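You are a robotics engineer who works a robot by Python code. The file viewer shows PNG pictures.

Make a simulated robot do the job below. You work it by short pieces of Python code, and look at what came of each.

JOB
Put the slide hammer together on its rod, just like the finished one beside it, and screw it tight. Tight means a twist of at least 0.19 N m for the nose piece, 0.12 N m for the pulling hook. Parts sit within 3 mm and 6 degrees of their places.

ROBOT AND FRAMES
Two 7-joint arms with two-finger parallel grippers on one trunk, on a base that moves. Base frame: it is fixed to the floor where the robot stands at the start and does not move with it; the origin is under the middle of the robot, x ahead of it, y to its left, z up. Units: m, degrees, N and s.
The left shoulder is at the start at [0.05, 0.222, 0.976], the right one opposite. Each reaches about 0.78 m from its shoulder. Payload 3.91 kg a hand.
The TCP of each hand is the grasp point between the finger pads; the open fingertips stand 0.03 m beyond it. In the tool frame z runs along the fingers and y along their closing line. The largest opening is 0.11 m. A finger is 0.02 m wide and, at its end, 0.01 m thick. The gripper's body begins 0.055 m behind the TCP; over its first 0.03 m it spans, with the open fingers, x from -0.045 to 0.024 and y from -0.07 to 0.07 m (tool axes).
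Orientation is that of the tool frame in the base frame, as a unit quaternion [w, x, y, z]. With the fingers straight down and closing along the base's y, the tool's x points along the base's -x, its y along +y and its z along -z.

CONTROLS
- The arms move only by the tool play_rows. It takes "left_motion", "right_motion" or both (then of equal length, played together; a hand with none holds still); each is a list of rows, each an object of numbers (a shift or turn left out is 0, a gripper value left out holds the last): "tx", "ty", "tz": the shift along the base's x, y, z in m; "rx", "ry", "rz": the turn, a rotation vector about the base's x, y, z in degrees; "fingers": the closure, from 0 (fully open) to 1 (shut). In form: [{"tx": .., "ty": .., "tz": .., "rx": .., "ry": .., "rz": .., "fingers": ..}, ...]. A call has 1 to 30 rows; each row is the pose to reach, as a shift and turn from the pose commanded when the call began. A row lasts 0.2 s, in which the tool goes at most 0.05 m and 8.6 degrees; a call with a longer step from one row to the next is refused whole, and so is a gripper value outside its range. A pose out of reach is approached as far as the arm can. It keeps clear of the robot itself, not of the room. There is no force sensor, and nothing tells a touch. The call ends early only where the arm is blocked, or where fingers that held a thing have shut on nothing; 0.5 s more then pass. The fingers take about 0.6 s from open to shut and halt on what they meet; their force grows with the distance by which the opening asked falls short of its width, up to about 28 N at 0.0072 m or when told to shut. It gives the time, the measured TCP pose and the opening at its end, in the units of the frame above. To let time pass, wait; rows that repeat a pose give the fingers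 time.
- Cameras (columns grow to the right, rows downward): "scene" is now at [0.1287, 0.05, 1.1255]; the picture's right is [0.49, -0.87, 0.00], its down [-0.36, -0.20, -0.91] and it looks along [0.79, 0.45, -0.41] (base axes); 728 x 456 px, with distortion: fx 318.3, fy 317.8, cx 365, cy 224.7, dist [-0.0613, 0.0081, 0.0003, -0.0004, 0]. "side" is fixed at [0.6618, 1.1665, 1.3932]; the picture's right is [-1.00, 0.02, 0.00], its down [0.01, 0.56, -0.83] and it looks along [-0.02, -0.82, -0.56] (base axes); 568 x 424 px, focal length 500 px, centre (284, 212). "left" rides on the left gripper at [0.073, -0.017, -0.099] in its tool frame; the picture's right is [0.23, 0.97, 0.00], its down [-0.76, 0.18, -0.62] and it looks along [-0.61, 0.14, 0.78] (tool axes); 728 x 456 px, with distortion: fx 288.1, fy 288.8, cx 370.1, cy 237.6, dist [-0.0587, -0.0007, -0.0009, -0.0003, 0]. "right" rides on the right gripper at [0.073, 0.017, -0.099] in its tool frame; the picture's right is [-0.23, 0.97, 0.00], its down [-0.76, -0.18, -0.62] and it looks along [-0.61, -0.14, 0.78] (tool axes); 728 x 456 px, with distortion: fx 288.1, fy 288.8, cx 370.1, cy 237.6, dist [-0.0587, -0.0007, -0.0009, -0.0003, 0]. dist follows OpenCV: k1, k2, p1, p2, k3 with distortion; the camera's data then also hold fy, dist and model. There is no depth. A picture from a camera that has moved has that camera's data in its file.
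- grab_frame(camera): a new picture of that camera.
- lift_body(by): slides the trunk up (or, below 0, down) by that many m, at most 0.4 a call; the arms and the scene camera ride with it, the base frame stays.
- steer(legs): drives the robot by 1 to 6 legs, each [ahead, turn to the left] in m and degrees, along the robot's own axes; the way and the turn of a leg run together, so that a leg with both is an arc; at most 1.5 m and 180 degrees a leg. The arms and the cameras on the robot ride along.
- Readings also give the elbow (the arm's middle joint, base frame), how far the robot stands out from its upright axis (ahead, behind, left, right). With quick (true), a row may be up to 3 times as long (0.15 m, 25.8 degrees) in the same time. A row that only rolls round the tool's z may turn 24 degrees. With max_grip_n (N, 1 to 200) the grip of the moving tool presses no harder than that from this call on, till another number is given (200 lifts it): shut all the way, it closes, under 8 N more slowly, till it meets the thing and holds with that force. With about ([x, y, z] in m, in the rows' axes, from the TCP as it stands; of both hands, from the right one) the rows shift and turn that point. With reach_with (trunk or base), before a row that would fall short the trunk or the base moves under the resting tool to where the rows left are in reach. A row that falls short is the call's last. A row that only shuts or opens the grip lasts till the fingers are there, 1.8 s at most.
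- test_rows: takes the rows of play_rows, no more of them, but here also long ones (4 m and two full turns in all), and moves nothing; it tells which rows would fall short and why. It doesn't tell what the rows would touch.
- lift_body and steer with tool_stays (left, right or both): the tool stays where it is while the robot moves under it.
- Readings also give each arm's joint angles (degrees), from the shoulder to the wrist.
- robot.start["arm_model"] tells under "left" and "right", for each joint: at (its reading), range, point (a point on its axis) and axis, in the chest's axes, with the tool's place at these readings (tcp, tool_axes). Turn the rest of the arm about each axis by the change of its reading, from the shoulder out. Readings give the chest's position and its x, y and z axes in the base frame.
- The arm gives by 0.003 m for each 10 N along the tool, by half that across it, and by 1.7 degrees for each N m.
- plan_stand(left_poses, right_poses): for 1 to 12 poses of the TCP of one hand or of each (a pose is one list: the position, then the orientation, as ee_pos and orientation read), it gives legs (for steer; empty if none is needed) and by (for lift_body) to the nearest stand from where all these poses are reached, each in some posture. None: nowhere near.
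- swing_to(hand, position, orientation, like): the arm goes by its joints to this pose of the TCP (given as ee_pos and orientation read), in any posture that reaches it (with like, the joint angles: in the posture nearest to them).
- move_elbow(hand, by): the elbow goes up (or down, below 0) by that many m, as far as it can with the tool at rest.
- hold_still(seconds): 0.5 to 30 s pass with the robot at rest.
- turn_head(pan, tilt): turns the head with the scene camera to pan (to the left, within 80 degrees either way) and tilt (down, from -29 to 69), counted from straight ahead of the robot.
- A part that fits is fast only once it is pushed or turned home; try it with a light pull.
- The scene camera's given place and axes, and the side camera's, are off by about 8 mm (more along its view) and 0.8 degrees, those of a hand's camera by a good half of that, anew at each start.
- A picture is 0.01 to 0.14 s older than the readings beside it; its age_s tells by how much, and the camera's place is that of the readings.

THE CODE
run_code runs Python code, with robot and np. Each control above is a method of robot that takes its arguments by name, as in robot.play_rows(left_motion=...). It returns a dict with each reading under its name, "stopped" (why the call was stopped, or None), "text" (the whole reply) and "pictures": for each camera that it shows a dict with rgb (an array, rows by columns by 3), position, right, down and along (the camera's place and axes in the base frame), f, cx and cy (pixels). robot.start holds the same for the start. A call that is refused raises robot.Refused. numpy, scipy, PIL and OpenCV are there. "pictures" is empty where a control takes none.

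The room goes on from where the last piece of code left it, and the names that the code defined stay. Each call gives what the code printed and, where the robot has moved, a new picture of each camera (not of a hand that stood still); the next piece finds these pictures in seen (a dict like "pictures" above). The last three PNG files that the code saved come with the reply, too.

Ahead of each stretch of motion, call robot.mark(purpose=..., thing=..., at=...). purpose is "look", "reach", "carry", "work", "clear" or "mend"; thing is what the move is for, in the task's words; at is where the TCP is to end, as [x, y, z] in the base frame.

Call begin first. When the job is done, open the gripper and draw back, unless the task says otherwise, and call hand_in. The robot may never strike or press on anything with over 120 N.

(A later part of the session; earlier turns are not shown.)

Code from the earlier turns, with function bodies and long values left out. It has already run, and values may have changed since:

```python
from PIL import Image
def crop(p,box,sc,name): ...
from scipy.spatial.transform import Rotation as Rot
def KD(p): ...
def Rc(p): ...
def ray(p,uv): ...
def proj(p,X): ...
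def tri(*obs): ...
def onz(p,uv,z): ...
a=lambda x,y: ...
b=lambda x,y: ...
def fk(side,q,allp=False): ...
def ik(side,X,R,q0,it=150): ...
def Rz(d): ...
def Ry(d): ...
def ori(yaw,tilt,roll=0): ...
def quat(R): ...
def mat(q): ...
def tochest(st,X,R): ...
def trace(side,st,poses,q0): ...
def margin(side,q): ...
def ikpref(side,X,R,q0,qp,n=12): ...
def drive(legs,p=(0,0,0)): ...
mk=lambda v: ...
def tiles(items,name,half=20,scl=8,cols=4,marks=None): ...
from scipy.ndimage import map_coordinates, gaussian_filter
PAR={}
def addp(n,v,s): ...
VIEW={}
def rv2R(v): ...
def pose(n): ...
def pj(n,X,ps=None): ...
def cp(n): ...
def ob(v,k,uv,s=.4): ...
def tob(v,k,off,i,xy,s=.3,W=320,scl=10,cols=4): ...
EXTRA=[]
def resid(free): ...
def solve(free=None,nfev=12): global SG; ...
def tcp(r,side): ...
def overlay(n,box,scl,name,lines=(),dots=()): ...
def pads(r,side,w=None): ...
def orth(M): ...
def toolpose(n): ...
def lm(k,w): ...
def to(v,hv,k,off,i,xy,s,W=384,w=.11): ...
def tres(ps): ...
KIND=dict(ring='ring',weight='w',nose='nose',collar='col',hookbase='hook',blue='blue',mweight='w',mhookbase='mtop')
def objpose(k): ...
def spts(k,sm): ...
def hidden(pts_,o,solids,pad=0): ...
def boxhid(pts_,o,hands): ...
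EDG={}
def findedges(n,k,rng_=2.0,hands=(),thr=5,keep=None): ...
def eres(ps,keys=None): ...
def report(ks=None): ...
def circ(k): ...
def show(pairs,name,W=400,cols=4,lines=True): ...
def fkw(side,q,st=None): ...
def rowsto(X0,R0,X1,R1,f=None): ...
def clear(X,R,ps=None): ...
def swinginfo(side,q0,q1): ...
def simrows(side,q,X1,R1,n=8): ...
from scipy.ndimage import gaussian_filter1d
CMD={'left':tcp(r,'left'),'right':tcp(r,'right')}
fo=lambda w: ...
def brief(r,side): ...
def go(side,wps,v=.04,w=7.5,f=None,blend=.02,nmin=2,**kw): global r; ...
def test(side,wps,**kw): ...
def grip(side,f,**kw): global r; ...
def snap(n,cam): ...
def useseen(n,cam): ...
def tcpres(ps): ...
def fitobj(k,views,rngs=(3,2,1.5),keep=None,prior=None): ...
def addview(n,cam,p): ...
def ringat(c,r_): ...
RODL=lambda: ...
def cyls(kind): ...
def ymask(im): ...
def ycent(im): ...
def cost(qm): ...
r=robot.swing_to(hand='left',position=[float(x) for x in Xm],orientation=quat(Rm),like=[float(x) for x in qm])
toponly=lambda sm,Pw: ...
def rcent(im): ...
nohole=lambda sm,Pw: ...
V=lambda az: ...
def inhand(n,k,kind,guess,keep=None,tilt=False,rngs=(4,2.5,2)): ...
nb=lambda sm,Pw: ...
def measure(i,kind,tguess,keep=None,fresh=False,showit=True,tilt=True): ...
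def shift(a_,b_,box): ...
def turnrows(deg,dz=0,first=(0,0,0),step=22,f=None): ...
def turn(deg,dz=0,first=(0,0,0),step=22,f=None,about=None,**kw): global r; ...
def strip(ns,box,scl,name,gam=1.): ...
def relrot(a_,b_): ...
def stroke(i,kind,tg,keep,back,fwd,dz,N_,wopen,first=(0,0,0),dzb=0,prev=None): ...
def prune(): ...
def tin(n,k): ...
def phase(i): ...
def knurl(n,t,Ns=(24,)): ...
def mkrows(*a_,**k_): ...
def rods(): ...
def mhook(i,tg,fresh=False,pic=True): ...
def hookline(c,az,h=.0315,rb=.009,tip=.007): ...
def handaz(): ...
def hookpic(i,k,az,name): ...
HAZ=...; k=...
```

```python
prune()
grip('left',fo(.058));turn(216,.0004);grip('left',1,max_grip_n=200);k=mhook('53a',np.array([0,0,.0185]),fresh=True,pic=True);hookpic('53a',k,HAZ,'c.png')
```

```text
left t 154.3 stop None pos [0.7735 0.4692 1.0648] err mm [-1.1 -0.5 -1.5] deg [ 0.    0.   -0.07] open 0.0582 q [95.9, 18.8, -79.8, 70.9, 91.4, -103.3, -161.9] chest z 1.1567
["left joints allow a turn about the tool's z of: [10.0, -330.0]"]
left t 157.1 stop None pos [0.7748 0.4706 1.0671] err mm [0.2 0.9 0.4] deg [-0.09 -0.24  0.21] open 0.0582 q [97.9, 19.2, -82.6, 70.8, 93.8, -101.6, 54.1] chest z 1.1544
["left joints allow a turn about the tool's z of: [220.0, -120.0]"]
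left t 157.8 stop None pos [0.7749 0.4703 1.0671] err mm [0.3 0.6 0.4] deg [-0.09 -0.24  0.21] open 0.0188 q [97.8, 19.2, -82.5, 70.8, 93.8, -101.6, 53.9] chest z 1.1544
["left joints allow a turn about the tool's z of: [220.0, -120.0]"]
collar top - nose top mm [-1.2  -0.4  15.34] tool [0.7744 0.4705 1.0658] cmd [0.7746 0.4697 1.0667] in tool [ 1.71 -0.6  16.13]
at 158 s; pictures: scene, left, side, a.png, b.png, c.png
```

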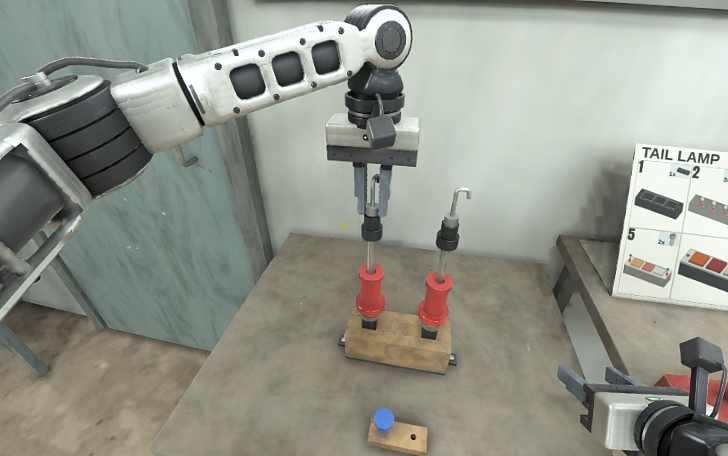

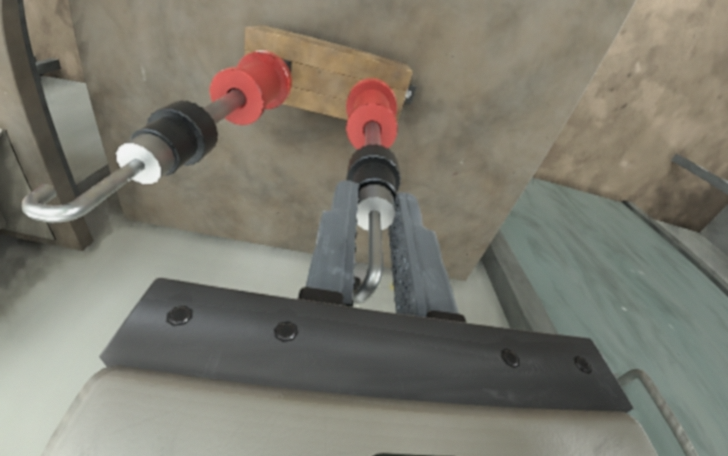

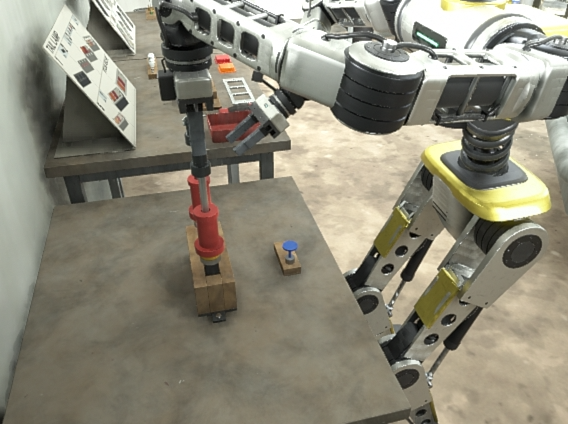

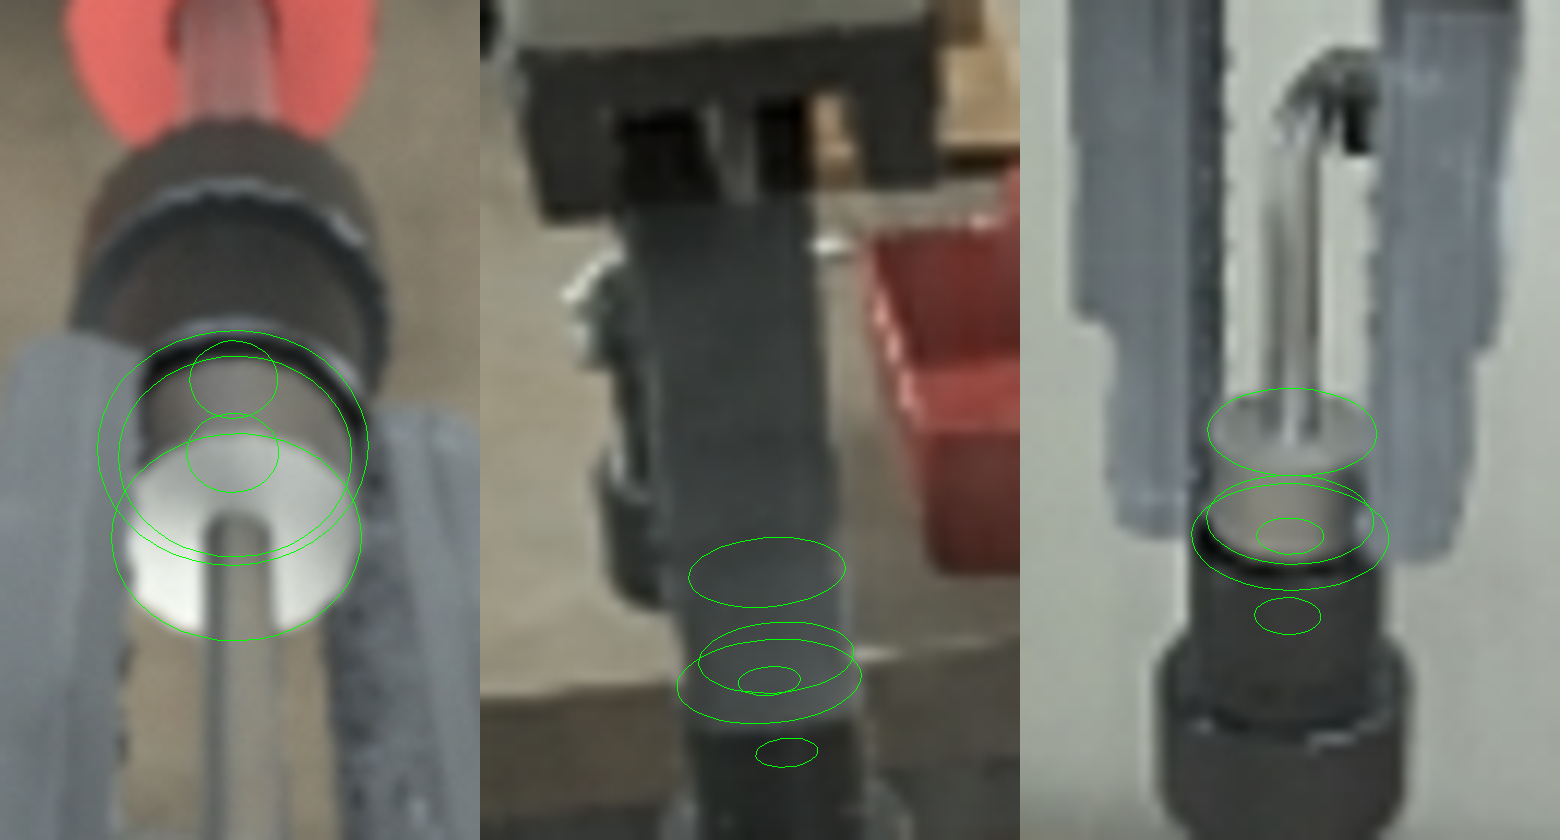

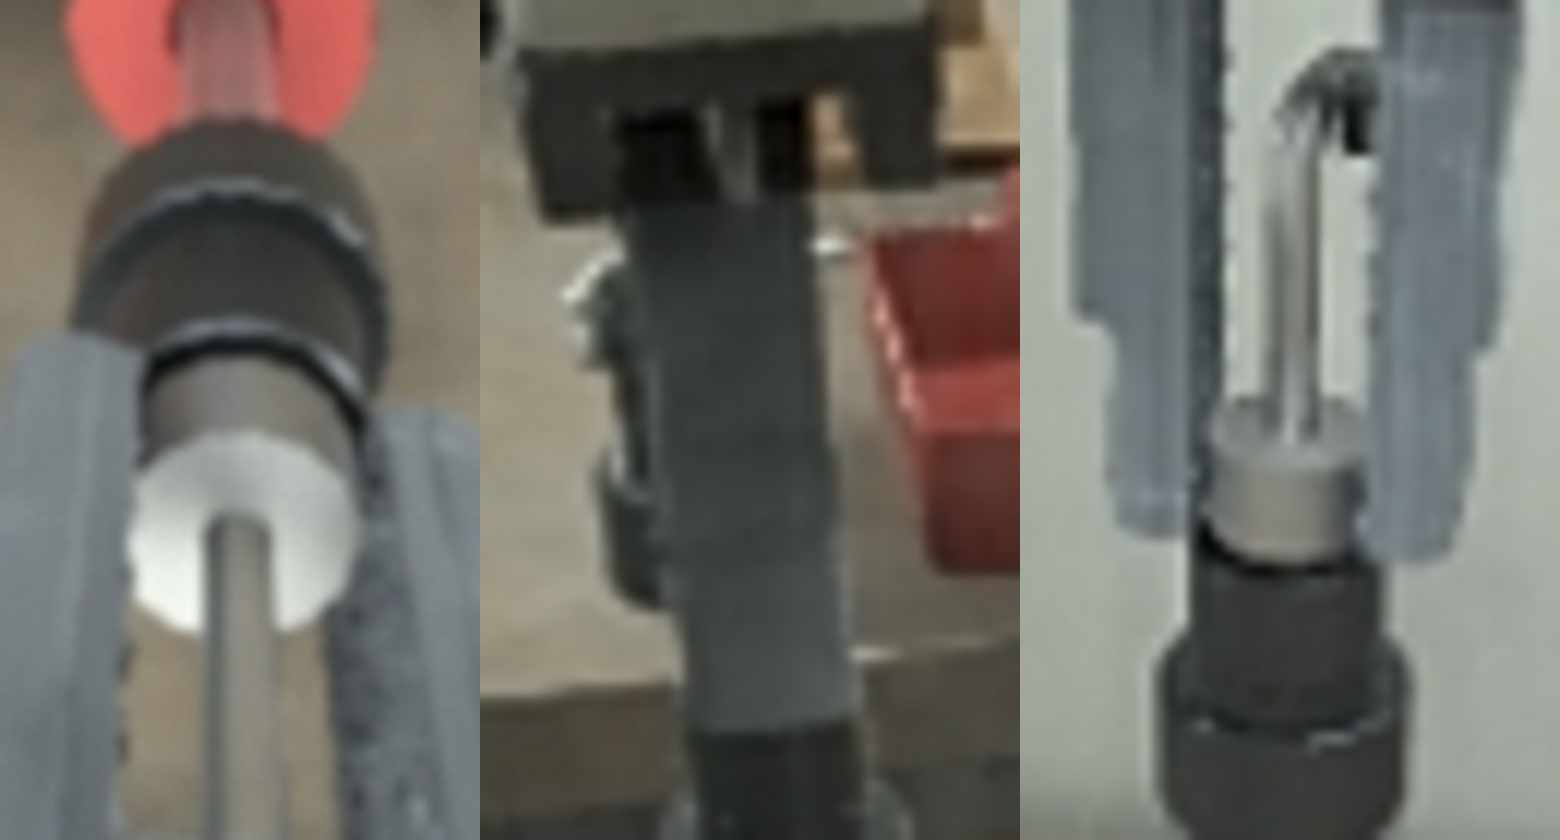

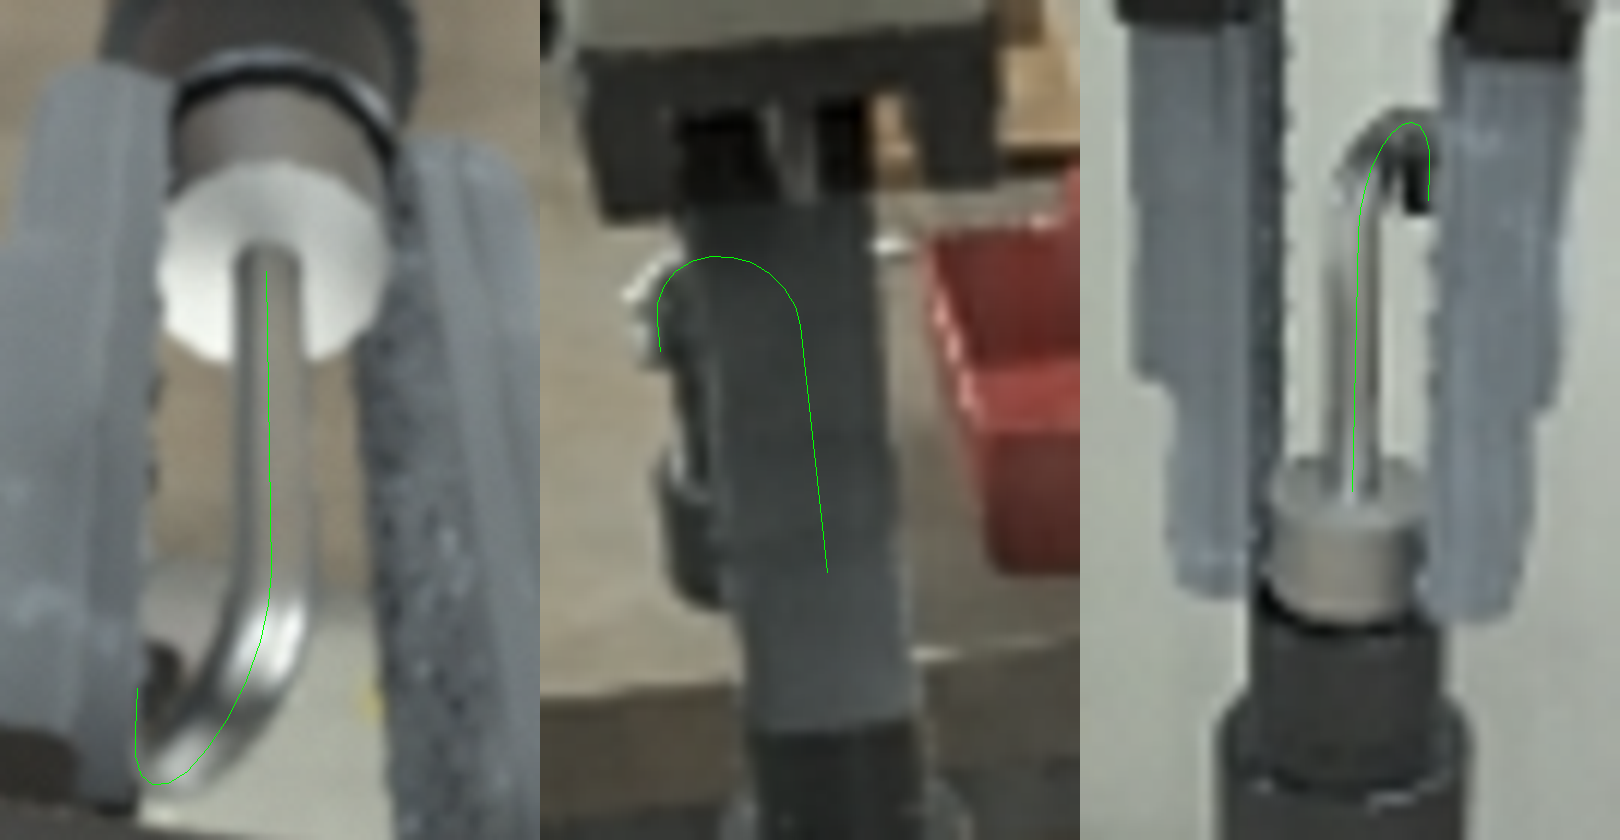

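```python
def gap(i,k):
    # collar held coaxial with the nose piece: only its height is free
    L,Sd,Sc=[c+str(i) for c in('left','side','scene')];nk='n%s'%i;addp(nk,PAR['noseF'][:3],[.001,.001,.0002]);KIND[nk]='nose'
    for n in(L,Sd,Sc):
        if (n,'noseF') in EDG:EDG[(n,nk)]=EDG.pop((n,'noseF'))
    EXTRA.append(lambda ps:(PAR[k][:2]-PAR[nk][:2])/.00003);solve([k,nk,'v_'+L,'v_'+Sc],nfev=25);EXTRA.pop();g_=(PAR[k][2]-PAR[nk][2]-PAR['dhook'][1])*1000;print('gap mm',round(g_,2));return g_
gap('53a',k);prune()
turn(-216,-.0008);HAZ-=216;k=mhook('53b',np.array([0,0,.0185]),fresh=True,pic=False);gap('53b',k);hookpic('53b',k,HAZ,'a.png')
sl=shift('left53a','left53b',(356,268,384,303));print(sl)
```

```text
gap mm 1.24
left t 160.6 stop None pos [0.7755 0.4709 1.0676] err mm [0.9 1.2 1.7] deg [ 0.    0.   -0.07] open 0.0188 q [96.4, 18.9, -80.4, 70.9, 92.0, -103.0, -162.1] chest z 1.1549
["left joints allow a turn about the tool's z of: [10.0, -330.0]"]
collar top - nose top mm [ 0.27 -0.27 14.14] tool [0.7741 0.4697 1.067 ] cmd [0.7746 0.4697 1.0659] in tool [ 0.41 -0.06 18.51]
gap mm 1.7
(array([0.73, 0.69]), 0.709)
at 161 s; pictures: scene, left, side, a.png
```

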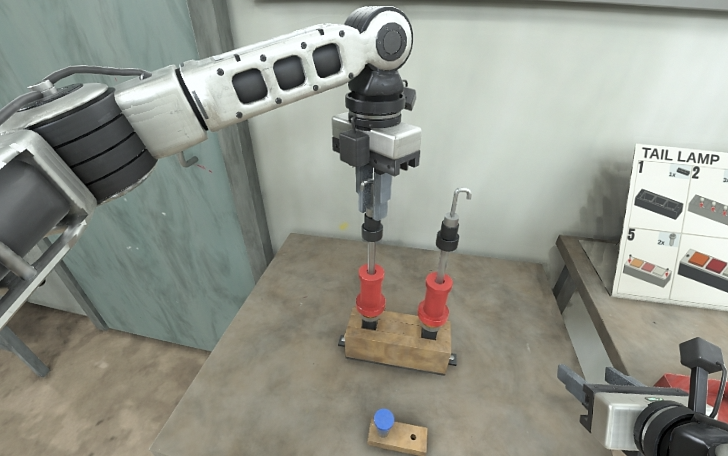

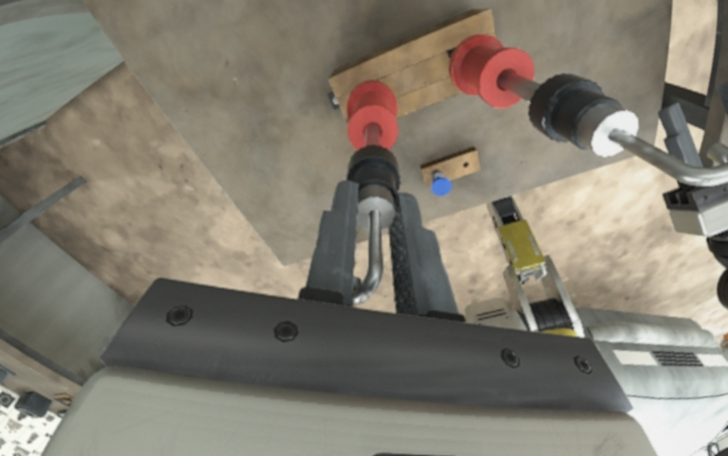

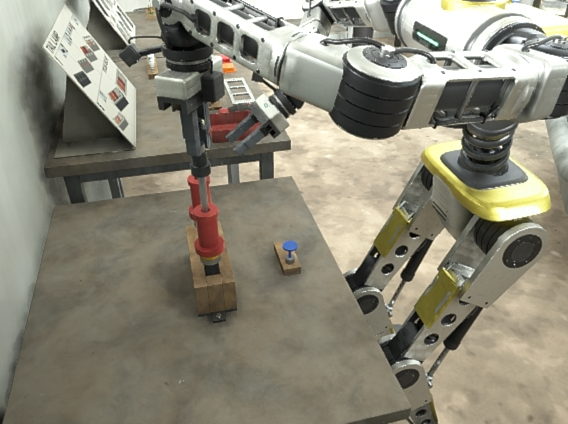

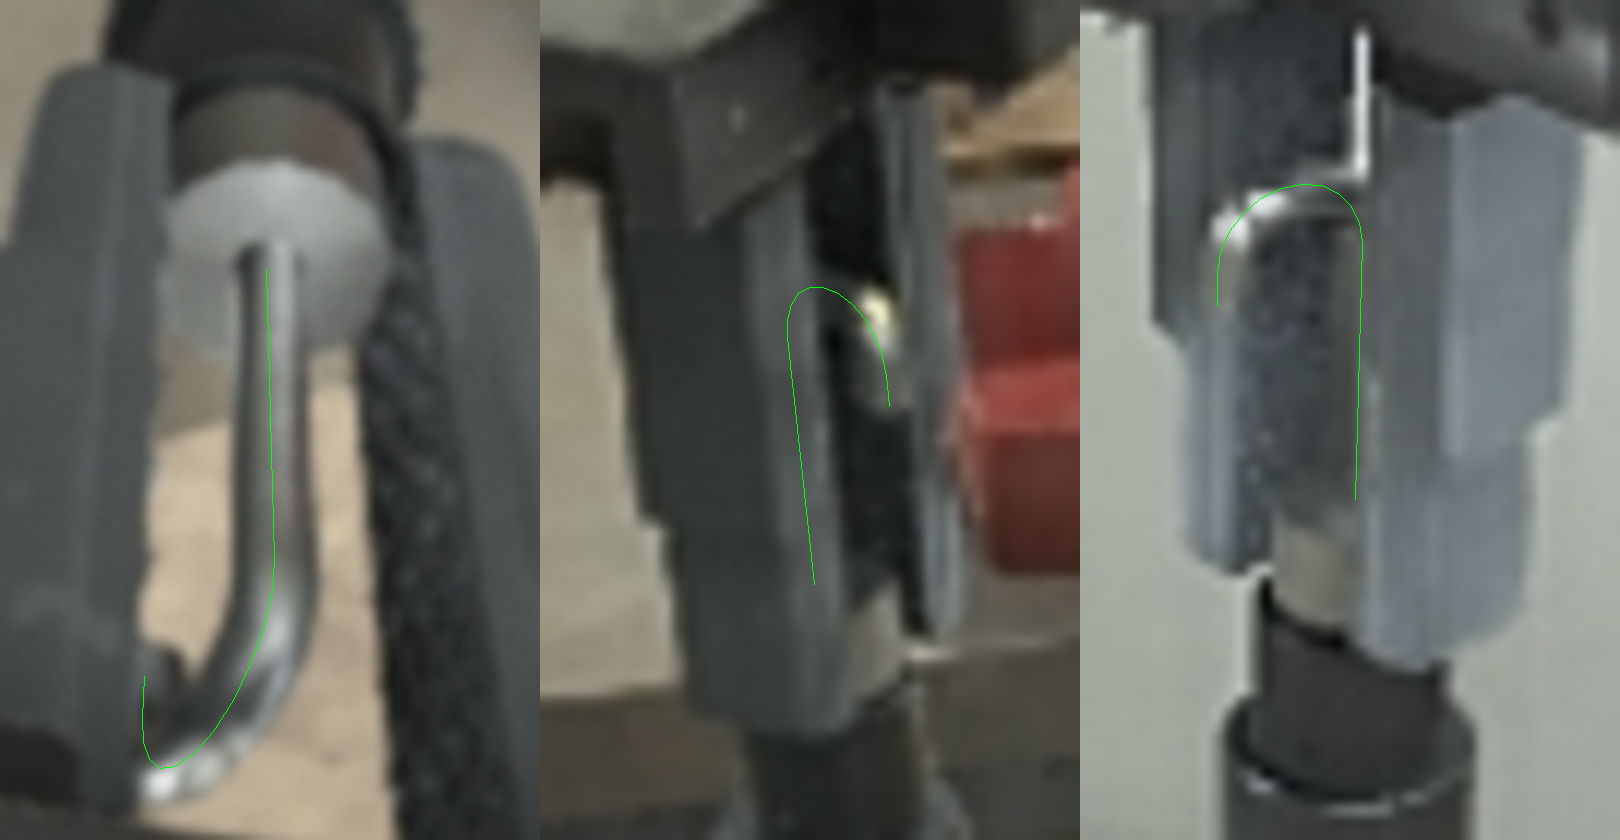

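```python
ns=['50','51b','52b','53b']
strip(['left'+n for n in ns],(350,135,400,215),8,'a.png',.6)
strip(['scene'+n for n in ns+['53a']],(360,200,384,245),14,'b.png',.6)
for n in ns:
    I=VIEW['left'+n]['img'][135:215,369:380].mean((1,2));yy=np.arange(0,79,.05);from scipy.interpolate import CubicSpline
    g_=CubicSpline(np.arange(80),gaussian_filter1d(I,.5))(yy,1)
    def pk(a_,b_,s_):m=(yy+135.5>a_)&(yy+135.5<b_);return round(float(yy[m][(s_*g_[m]).argmax()]+135.5),2)
    e=[pk(140,150,-1),pk(175,183.5,1),pk(182,190,1),pk(193,203,1)];print(n,e,round(e[3]-e[0],2))
X,R=toolpose('left53b');f_=lambda rr_,z:pj('left53b',X+R@[rr_*.974,-rr_*.226,z])[0,1]
for g_ in(0,1,2,4):print(g_,f_(.0099,.0185)-f_(.0155,.0185+.0121+g_/1000+.0373))
strip(['scene53a'],(434,205,466,255),14,'c.png',.6)
```

```text
50 [144.5, 183.45, 184.75, 197.0] 52.5
51b [146.4, 179.65, 187.4, 199.7] 53.3
52b [145.05, 183.45, 184.85, 197.5] 52.45
53b [145.1, 178.9, 184.95, 197.1] 52.0
0 51.18027507391801
1 51.80483785905389
2 52.42352255825688
4 53.643582188614744
at 161 s; pictures: a.png, b.png, c.png
```

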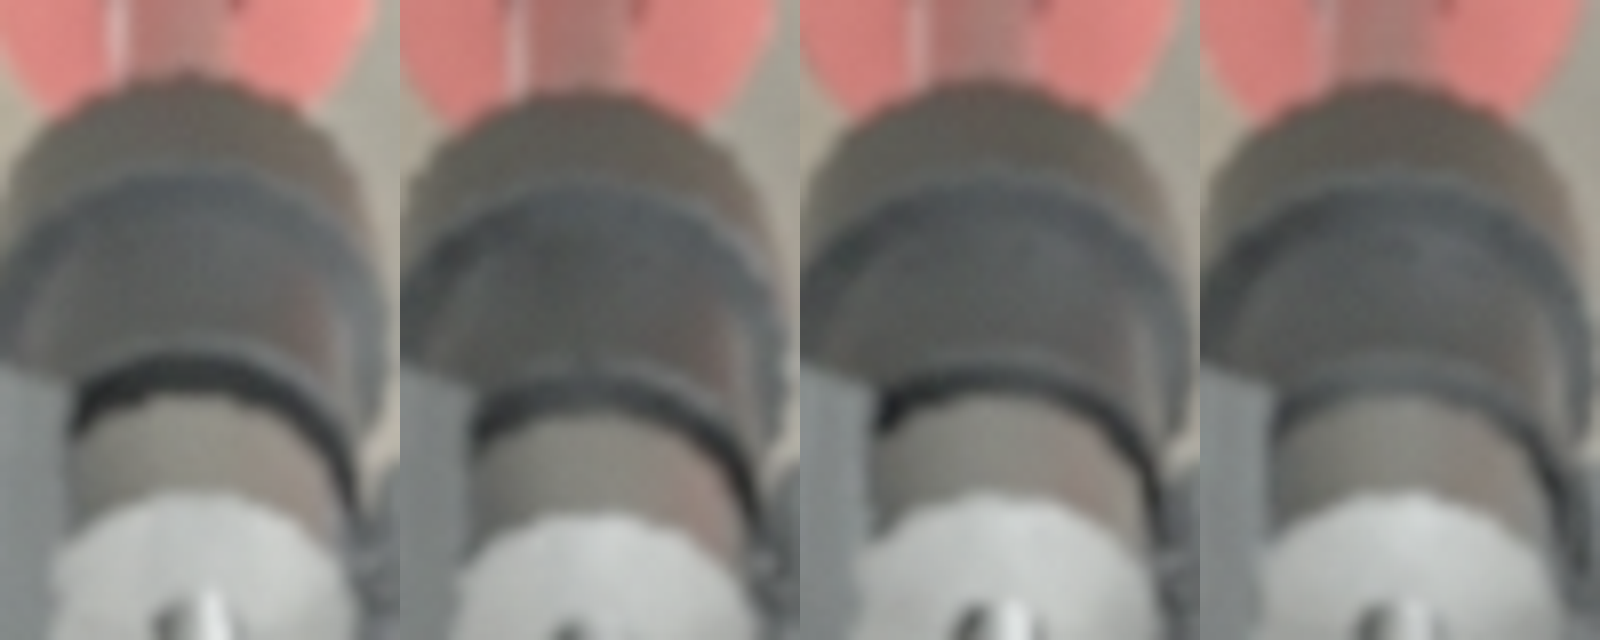

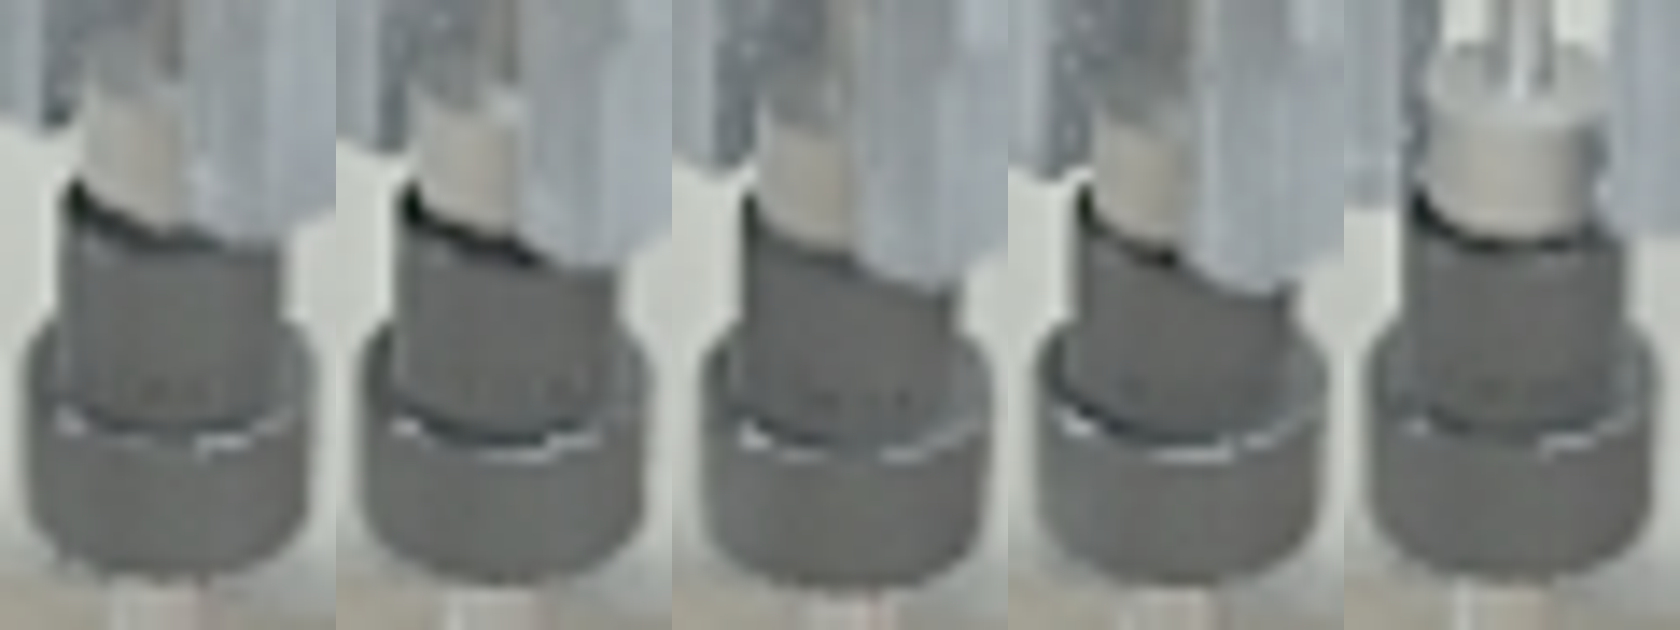

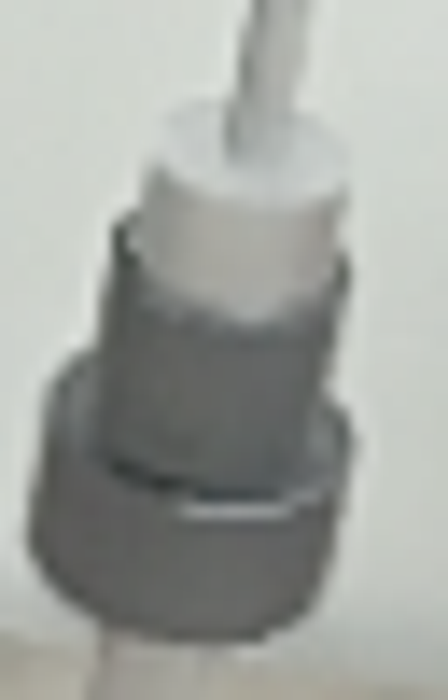

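```python
def phi(n,t,base):
    X,R=toolpose(n);az0=np.degrees(np.arctan2(R[1,0],R[0,0]));img=gaussian_filter(VIEW[n]['img'],(.7,.7,0));gy,gx=np.gradient(img,axis=(0,1));o,_=pose(n);best=[]
    for ph in np.arange(-40,41,1.):
        L=hookline(X+R@t,az0+base+ph)[3:];L=np.stack([np.interp(np.linspace(0,len(L)-1,30),np.arange(len(L)),L[:,i]) for i in range(3)],1)
        T=np.gradient(L,axis=0);Nn=np.cross(T,L-o);Nn/=np.linalg.norm(Nn,axis=1)[:,None];sc_=0
        for s_ in(1,-1):
            u=pj(n,L+s_*.0028*Nn);nr=u-pj(n,L);nr/=np.linalg.norm(nr,axis=1)[:,None];u=u-.5
            g_=np.stack([map_coordinates(gx[...,c],[u[:,1],u[:,0]],order=1)*nr[:,0]+map_coordinates(gy[...,c],[u[:,1],u[:,0]],order=1)*nr[:,1] for c in range(3)],1)
            sc_=sc_+np.log(1+np.linalg.norm(g_,axis=1)/2).mean()
        best.append((sc_,ph))
    return max(best)[1],round(max(best)[0],2)
for i,base,ex in(('47',180,0),('50',180,0),('51a',0,-18),('51b',0,-18),('52a',0,18),('52b',0,18),('53a',180,-18),('53b',180,-18)):print(i,ex,phi('left'+i,tin('left'+i,'m'+i),base))
```

```text
47 0 (np.float64(-1.0), np.float64(4.32))
50 0 (np.float64(3.0), np.float64(4.58))
51a -18 (np.float64(-12.0), np.float64(3.87))
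51b -18 (np.float64(16.0), np.float64(4.58))
52a 18 (np.float64(18.0), np.float64(4.45))
52b 18 (np.float64(17.0), np.float64(4.77))
53a -18 (np.float64(-10.0), np.float64(4.14))
53b -18 (np.float64(-9.0), np.float64(3.78))
at 161 s; pictures: none, as the robot has not moved
```

```python
prune()
grip('left',fo(.058));turn(180,.0002);grip('left',1,max_grip_n=200);snap('left54a','left')
turn(-135,-.0005);HAZ-=135;k=mhook('54b',np.array([0,0,.0185]),fresh=True,pic=False)
def gappx(n):
    I=VIEW[n]['img'][135:215,369:380].mean((1,2));yy=np.arange(0,79,.05);g_=CubicSpline(np.arange(80),gaussian_filter1d(I,.5))(yy,1)
    def pk(a_,b_,s_):m=(yy+135.5>a_)&(yy+135.5<b_);return float(yy[m][(s_*g_[m]).argmax()]+135.5)
    return round(pk(193,203,1)-pk(140,150,-1),2)
print(gappx('left54a'),gappx('left54b'))
strip(['left54a','left54b'],(335,135,420,300),6,'a.png',.7)
```

```text
left t 161.1 stop None pos [0.7755 0.4709 1.0675] err mm [0.9 1.2 1.6] deg [ 0.    0.   -0.07] open 0.0576 q [96.4, 18.9, -80.3, 70.9, 92.0, -103.0, -162.2] chest z 1.1549
["left joints allow a turn about the tool's z of: [10.0, -330.0]"]
left t 163.5 stop None pos [0.776  0.4706 1.0681] err mm [1.4 0.9 2. ] deg [ 0.31 -0.18 -0.07] open 0.0576 q [97.8, 18.9, -82.7, 70.8, 93.5, -101.9, 17.9] chest z 1.1548
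["left joints allow a turn about the tool's z of: [190.0, -150.0]"]
left t 164.2 stop None pos [0.7744 0.4688 1.0666] err mm [-0.2 -0.9  0.5] deg [ 0.22 -0.05 -0.07] open 0.0187 q [97.8, 18.9, -82.6, 70.8, 93.5, -101.8, 18.0] chest z 1.1548
["left joints allow a turn about the tool's z of: [190.0, -150.0]"]
left t 166.2 stop None pos [0.7739 0.4692 1.0661] err mm [-0.7 -0.5  0.5] deg [-0.11 -0.02 -0.21] open 0.0187 q [96.5, 19.0, -80.5, 71.0, 92.2, -102.8, -117.1] chest z 1.1548
["left joints allow a turn about the tool's z of: [50.0, -290.0]"]
collar top - nose top mm [ 0.24  0.06 13.59] tool [0.7741 0.4697 1.0662] cmd [0.7746 0.4697 1.0656] in tool [ 0.41 -0.21 18.26]
52.05 51.55
at 166 s; pictures: scene, left, side, a.png
```

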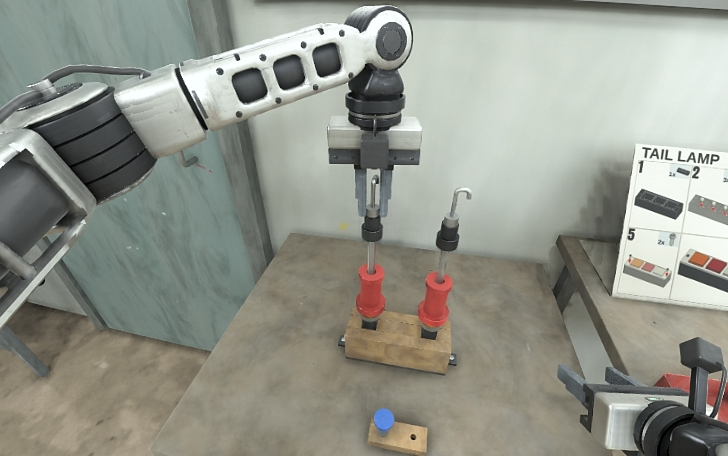

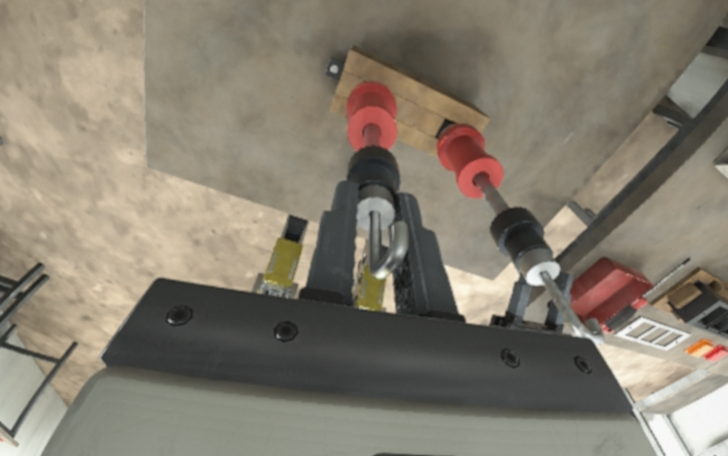

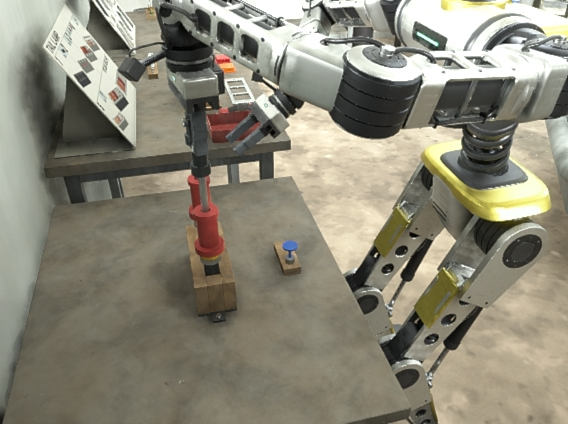

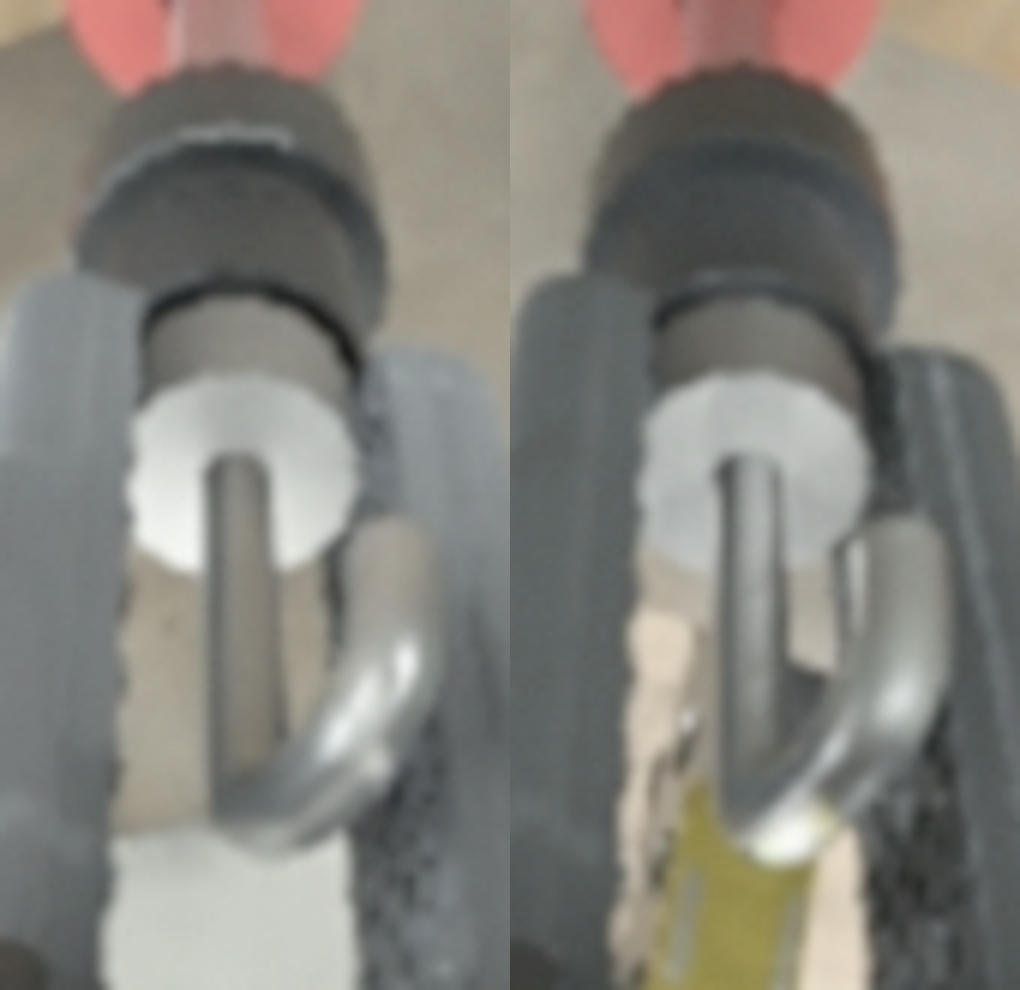

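```python
prune()
turn(-45,-.0002,step=15);HAZ-=45;snap('left54c','left');print(gappx('left54c'))
strip(['left53b','left54b','left54c'],(335,135,420,300),6,'a.png',.7)
```

```text
left t 167.6 stop None pos [0.7748 0.4706 1.0658] err mm [0.2 0.9 0.4] deg [ 0.02  0.11 -0.18] open 0.0187 q [96.1, 18.8, -80.1, 70.8, 91.7, -103.1, -162.2] chest z 1.1558
["left joints allow a turn about the tool's z of: [10.0, -330.0]"]
51.3
at 168 s; pictures: scene, left, side, a.png
```

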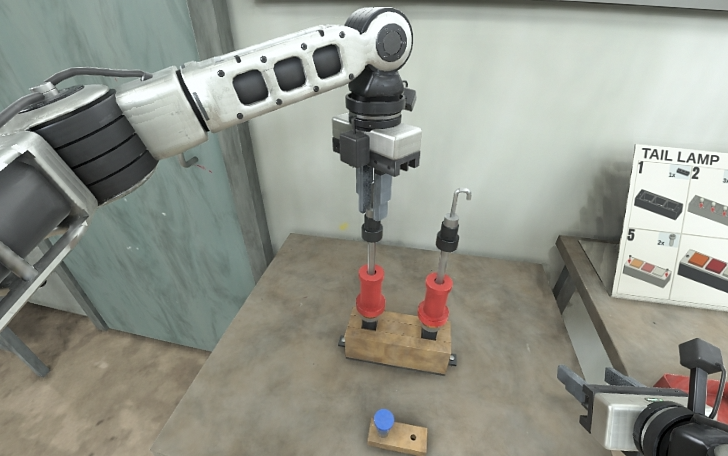

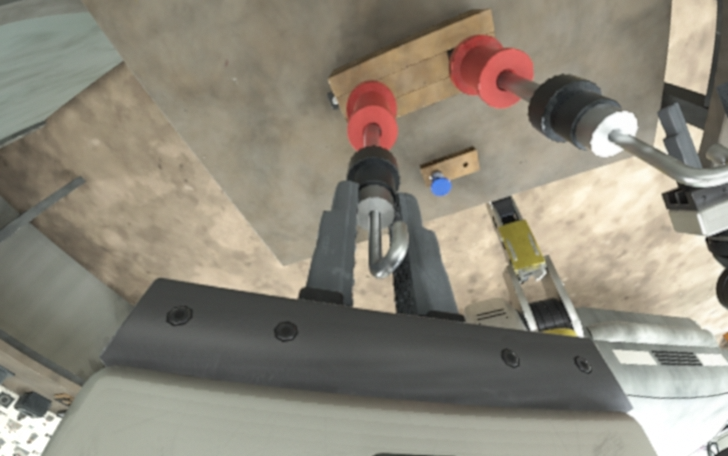

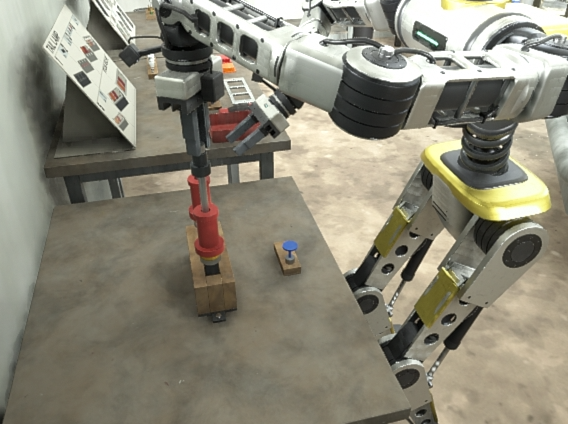

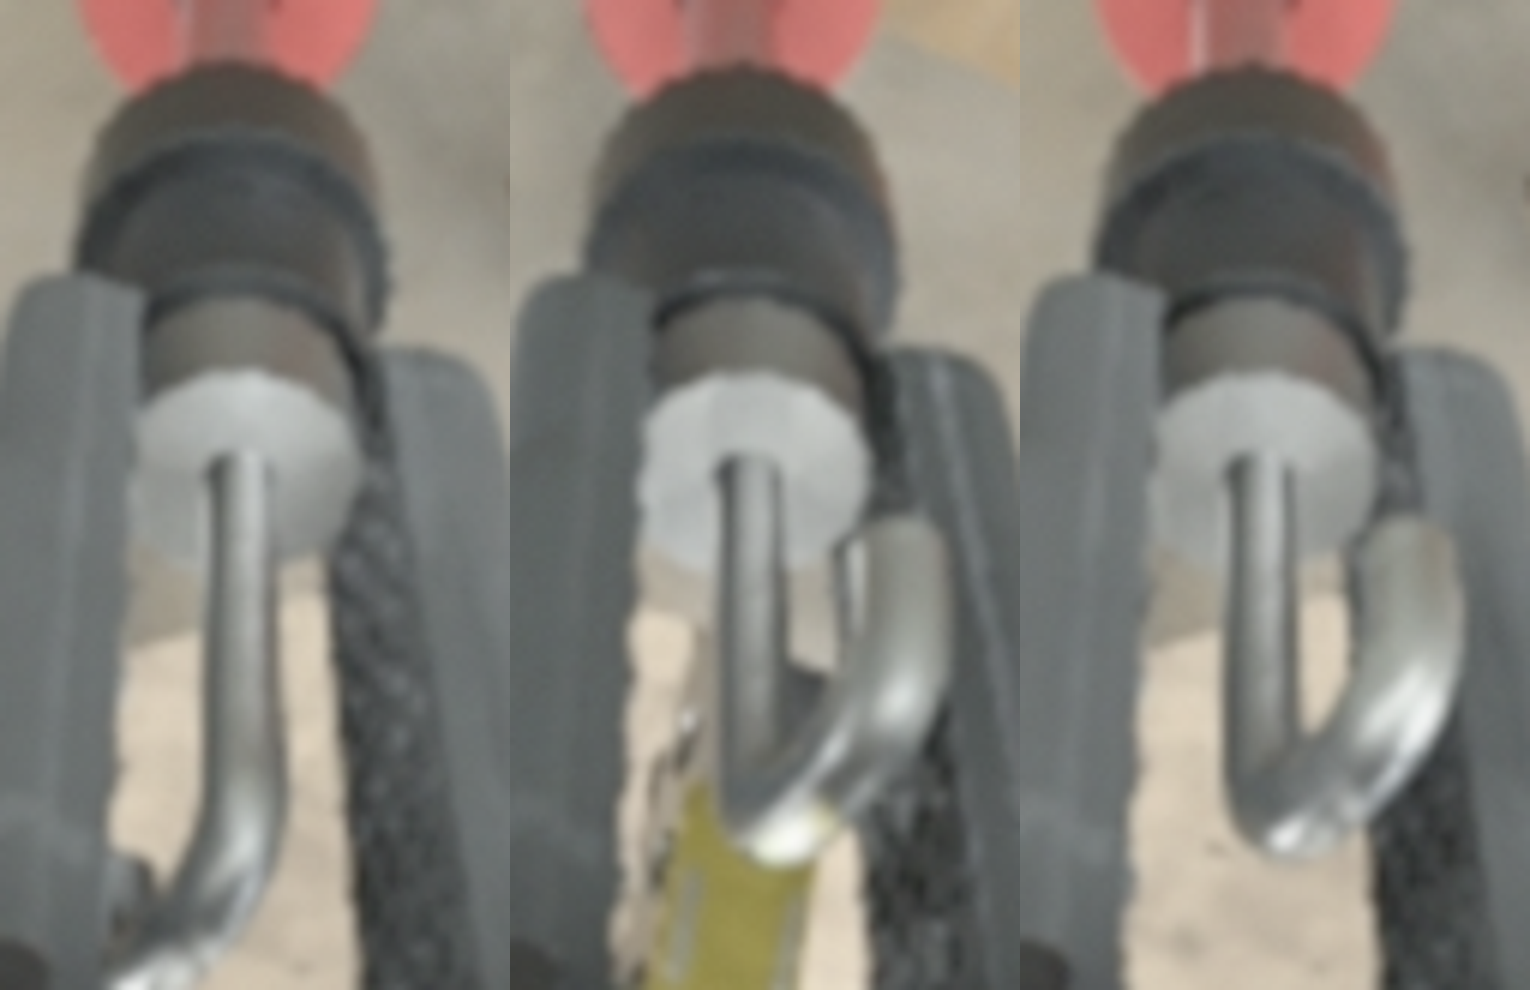

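```python
grip('left',fo(.058));turn(180,.0002);grip('left',1,max_grip_n=200);snap('left55','left');ns=['left55']
for j in range(4):
    turn(-45,-.0001,step=15);n='left55'+'abcd'[j];snap(n,'left');ns.append(n);ph=phi(n,np.array([.0003,-.0002,.0187]),180)
    lag=Rot.from_matrix(tcp(r,'left')[1]@CMD['left'][1].T).as_rotvec(degrees=True)[2];print(ph,gappx(n),lag)
    if ph[0]>-5 or lag>.2:break
strip(ns,(340,135,410,315),5,'a.png',.7)
```

```text
left t 168.1 stop None pos [0.7748 0.4706 1.0657] err mm [0.2 0.9 0.3] deg [ 0.    0.   -0.32] open 0.0577 q [96.1, 18.8, -80.1, 70.8, 91.7, -103.1, -162.2] chest z 1.1558
["left joints allow a turn about the tool's z of: [10.0, -330.0]"]
left t 170.6 stop None pos [0.7751 0.4707 1.0658] err mm [0.5 1.  0.2] deg [ 0.31 -0.18  0.04] open 0.0577 q [97.8, 19.0, -82.7, 70.8, 93.6, -101.7, 18.1] chest z 1.1557
["left joints allow a turn about the tool's z of: [190.0, -150.0]"]
left t 171.3 stop None pos [0.7743 0.471  1.066 ] err mm [-0.3  1.3  0.4] deg [ 0.31 -0.18  0.04] open 0.0186 q [97.8, 19.1, -82.7, 71.1, 93.6, -101.8, 18.2] chest z 1.1557
["left joints allow a turn about the tool's z of: [190.0, -150.0]"]
left t 172.7 stop None pos [0.7749 0.471  1.0658] err mm [0.3 1.3 0.3] deg [ 0.03 -0.16 -0.14] open 0.0186 q [97.3, 19.0, -81.9, 71.0, 92.9, -102.1, -27.0] chest z 1.1559
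["left joints allow a turn about the tool's z of: [140.0, -200.0]"]
(np.float64(-12.0), np.float64(4.51)) 51.7 -0.14321951923074738
left t 174.0 stop None pos [0.7752 0.4709 1.0656] err mm [0.6 1.2 0.2] deg [ 0.06 -0.1  -0.16] open 0.0186 q [96.8, 19.0, -81.2, 70.9, 92.4, -102.4, -72.2] chest z 1.1564
["left joints allow a turn about the tool's z of: [100.0, -240.0]"]
(np.float64(-11.0), np.float64(5.0)) 51.55 -0.15993755338915702
left t 175.3 stop None pos [0.7747 0.4706 1.0648] err mm [ 0.1  0.9 -0.5] deg [-0.09 -0.13 -0.21] open 0.0186 q [96.9, 18.9, -81.1, 70.7, 92.6, -102.5, -117.4] chest z 1.154
["left joints allow a turn about the tool's z of: [50.0, -290.0]"]
(np.float64(-13.0), np.float64(4.93)) 51.45 -0.2116338852412138
left t 176.6 stop None pos [0.7746 0.4703 1.0646] err mm [ 0.   0.6 -0.6] deg [-0.14 -0.09  0.04] open 0.0186 q [95.7, 18.7, -79.1, 70.7, 91.0, -103.6, -161.9] chest z 1.1541
["left joints allow a turn about the tool's z of: [10.0, -330.0]"]
(np.float64(-9.0), np.float64(3.67)) 51.25 0.04303590048188181
at 177 s; pictures: scene, side, a.png
```

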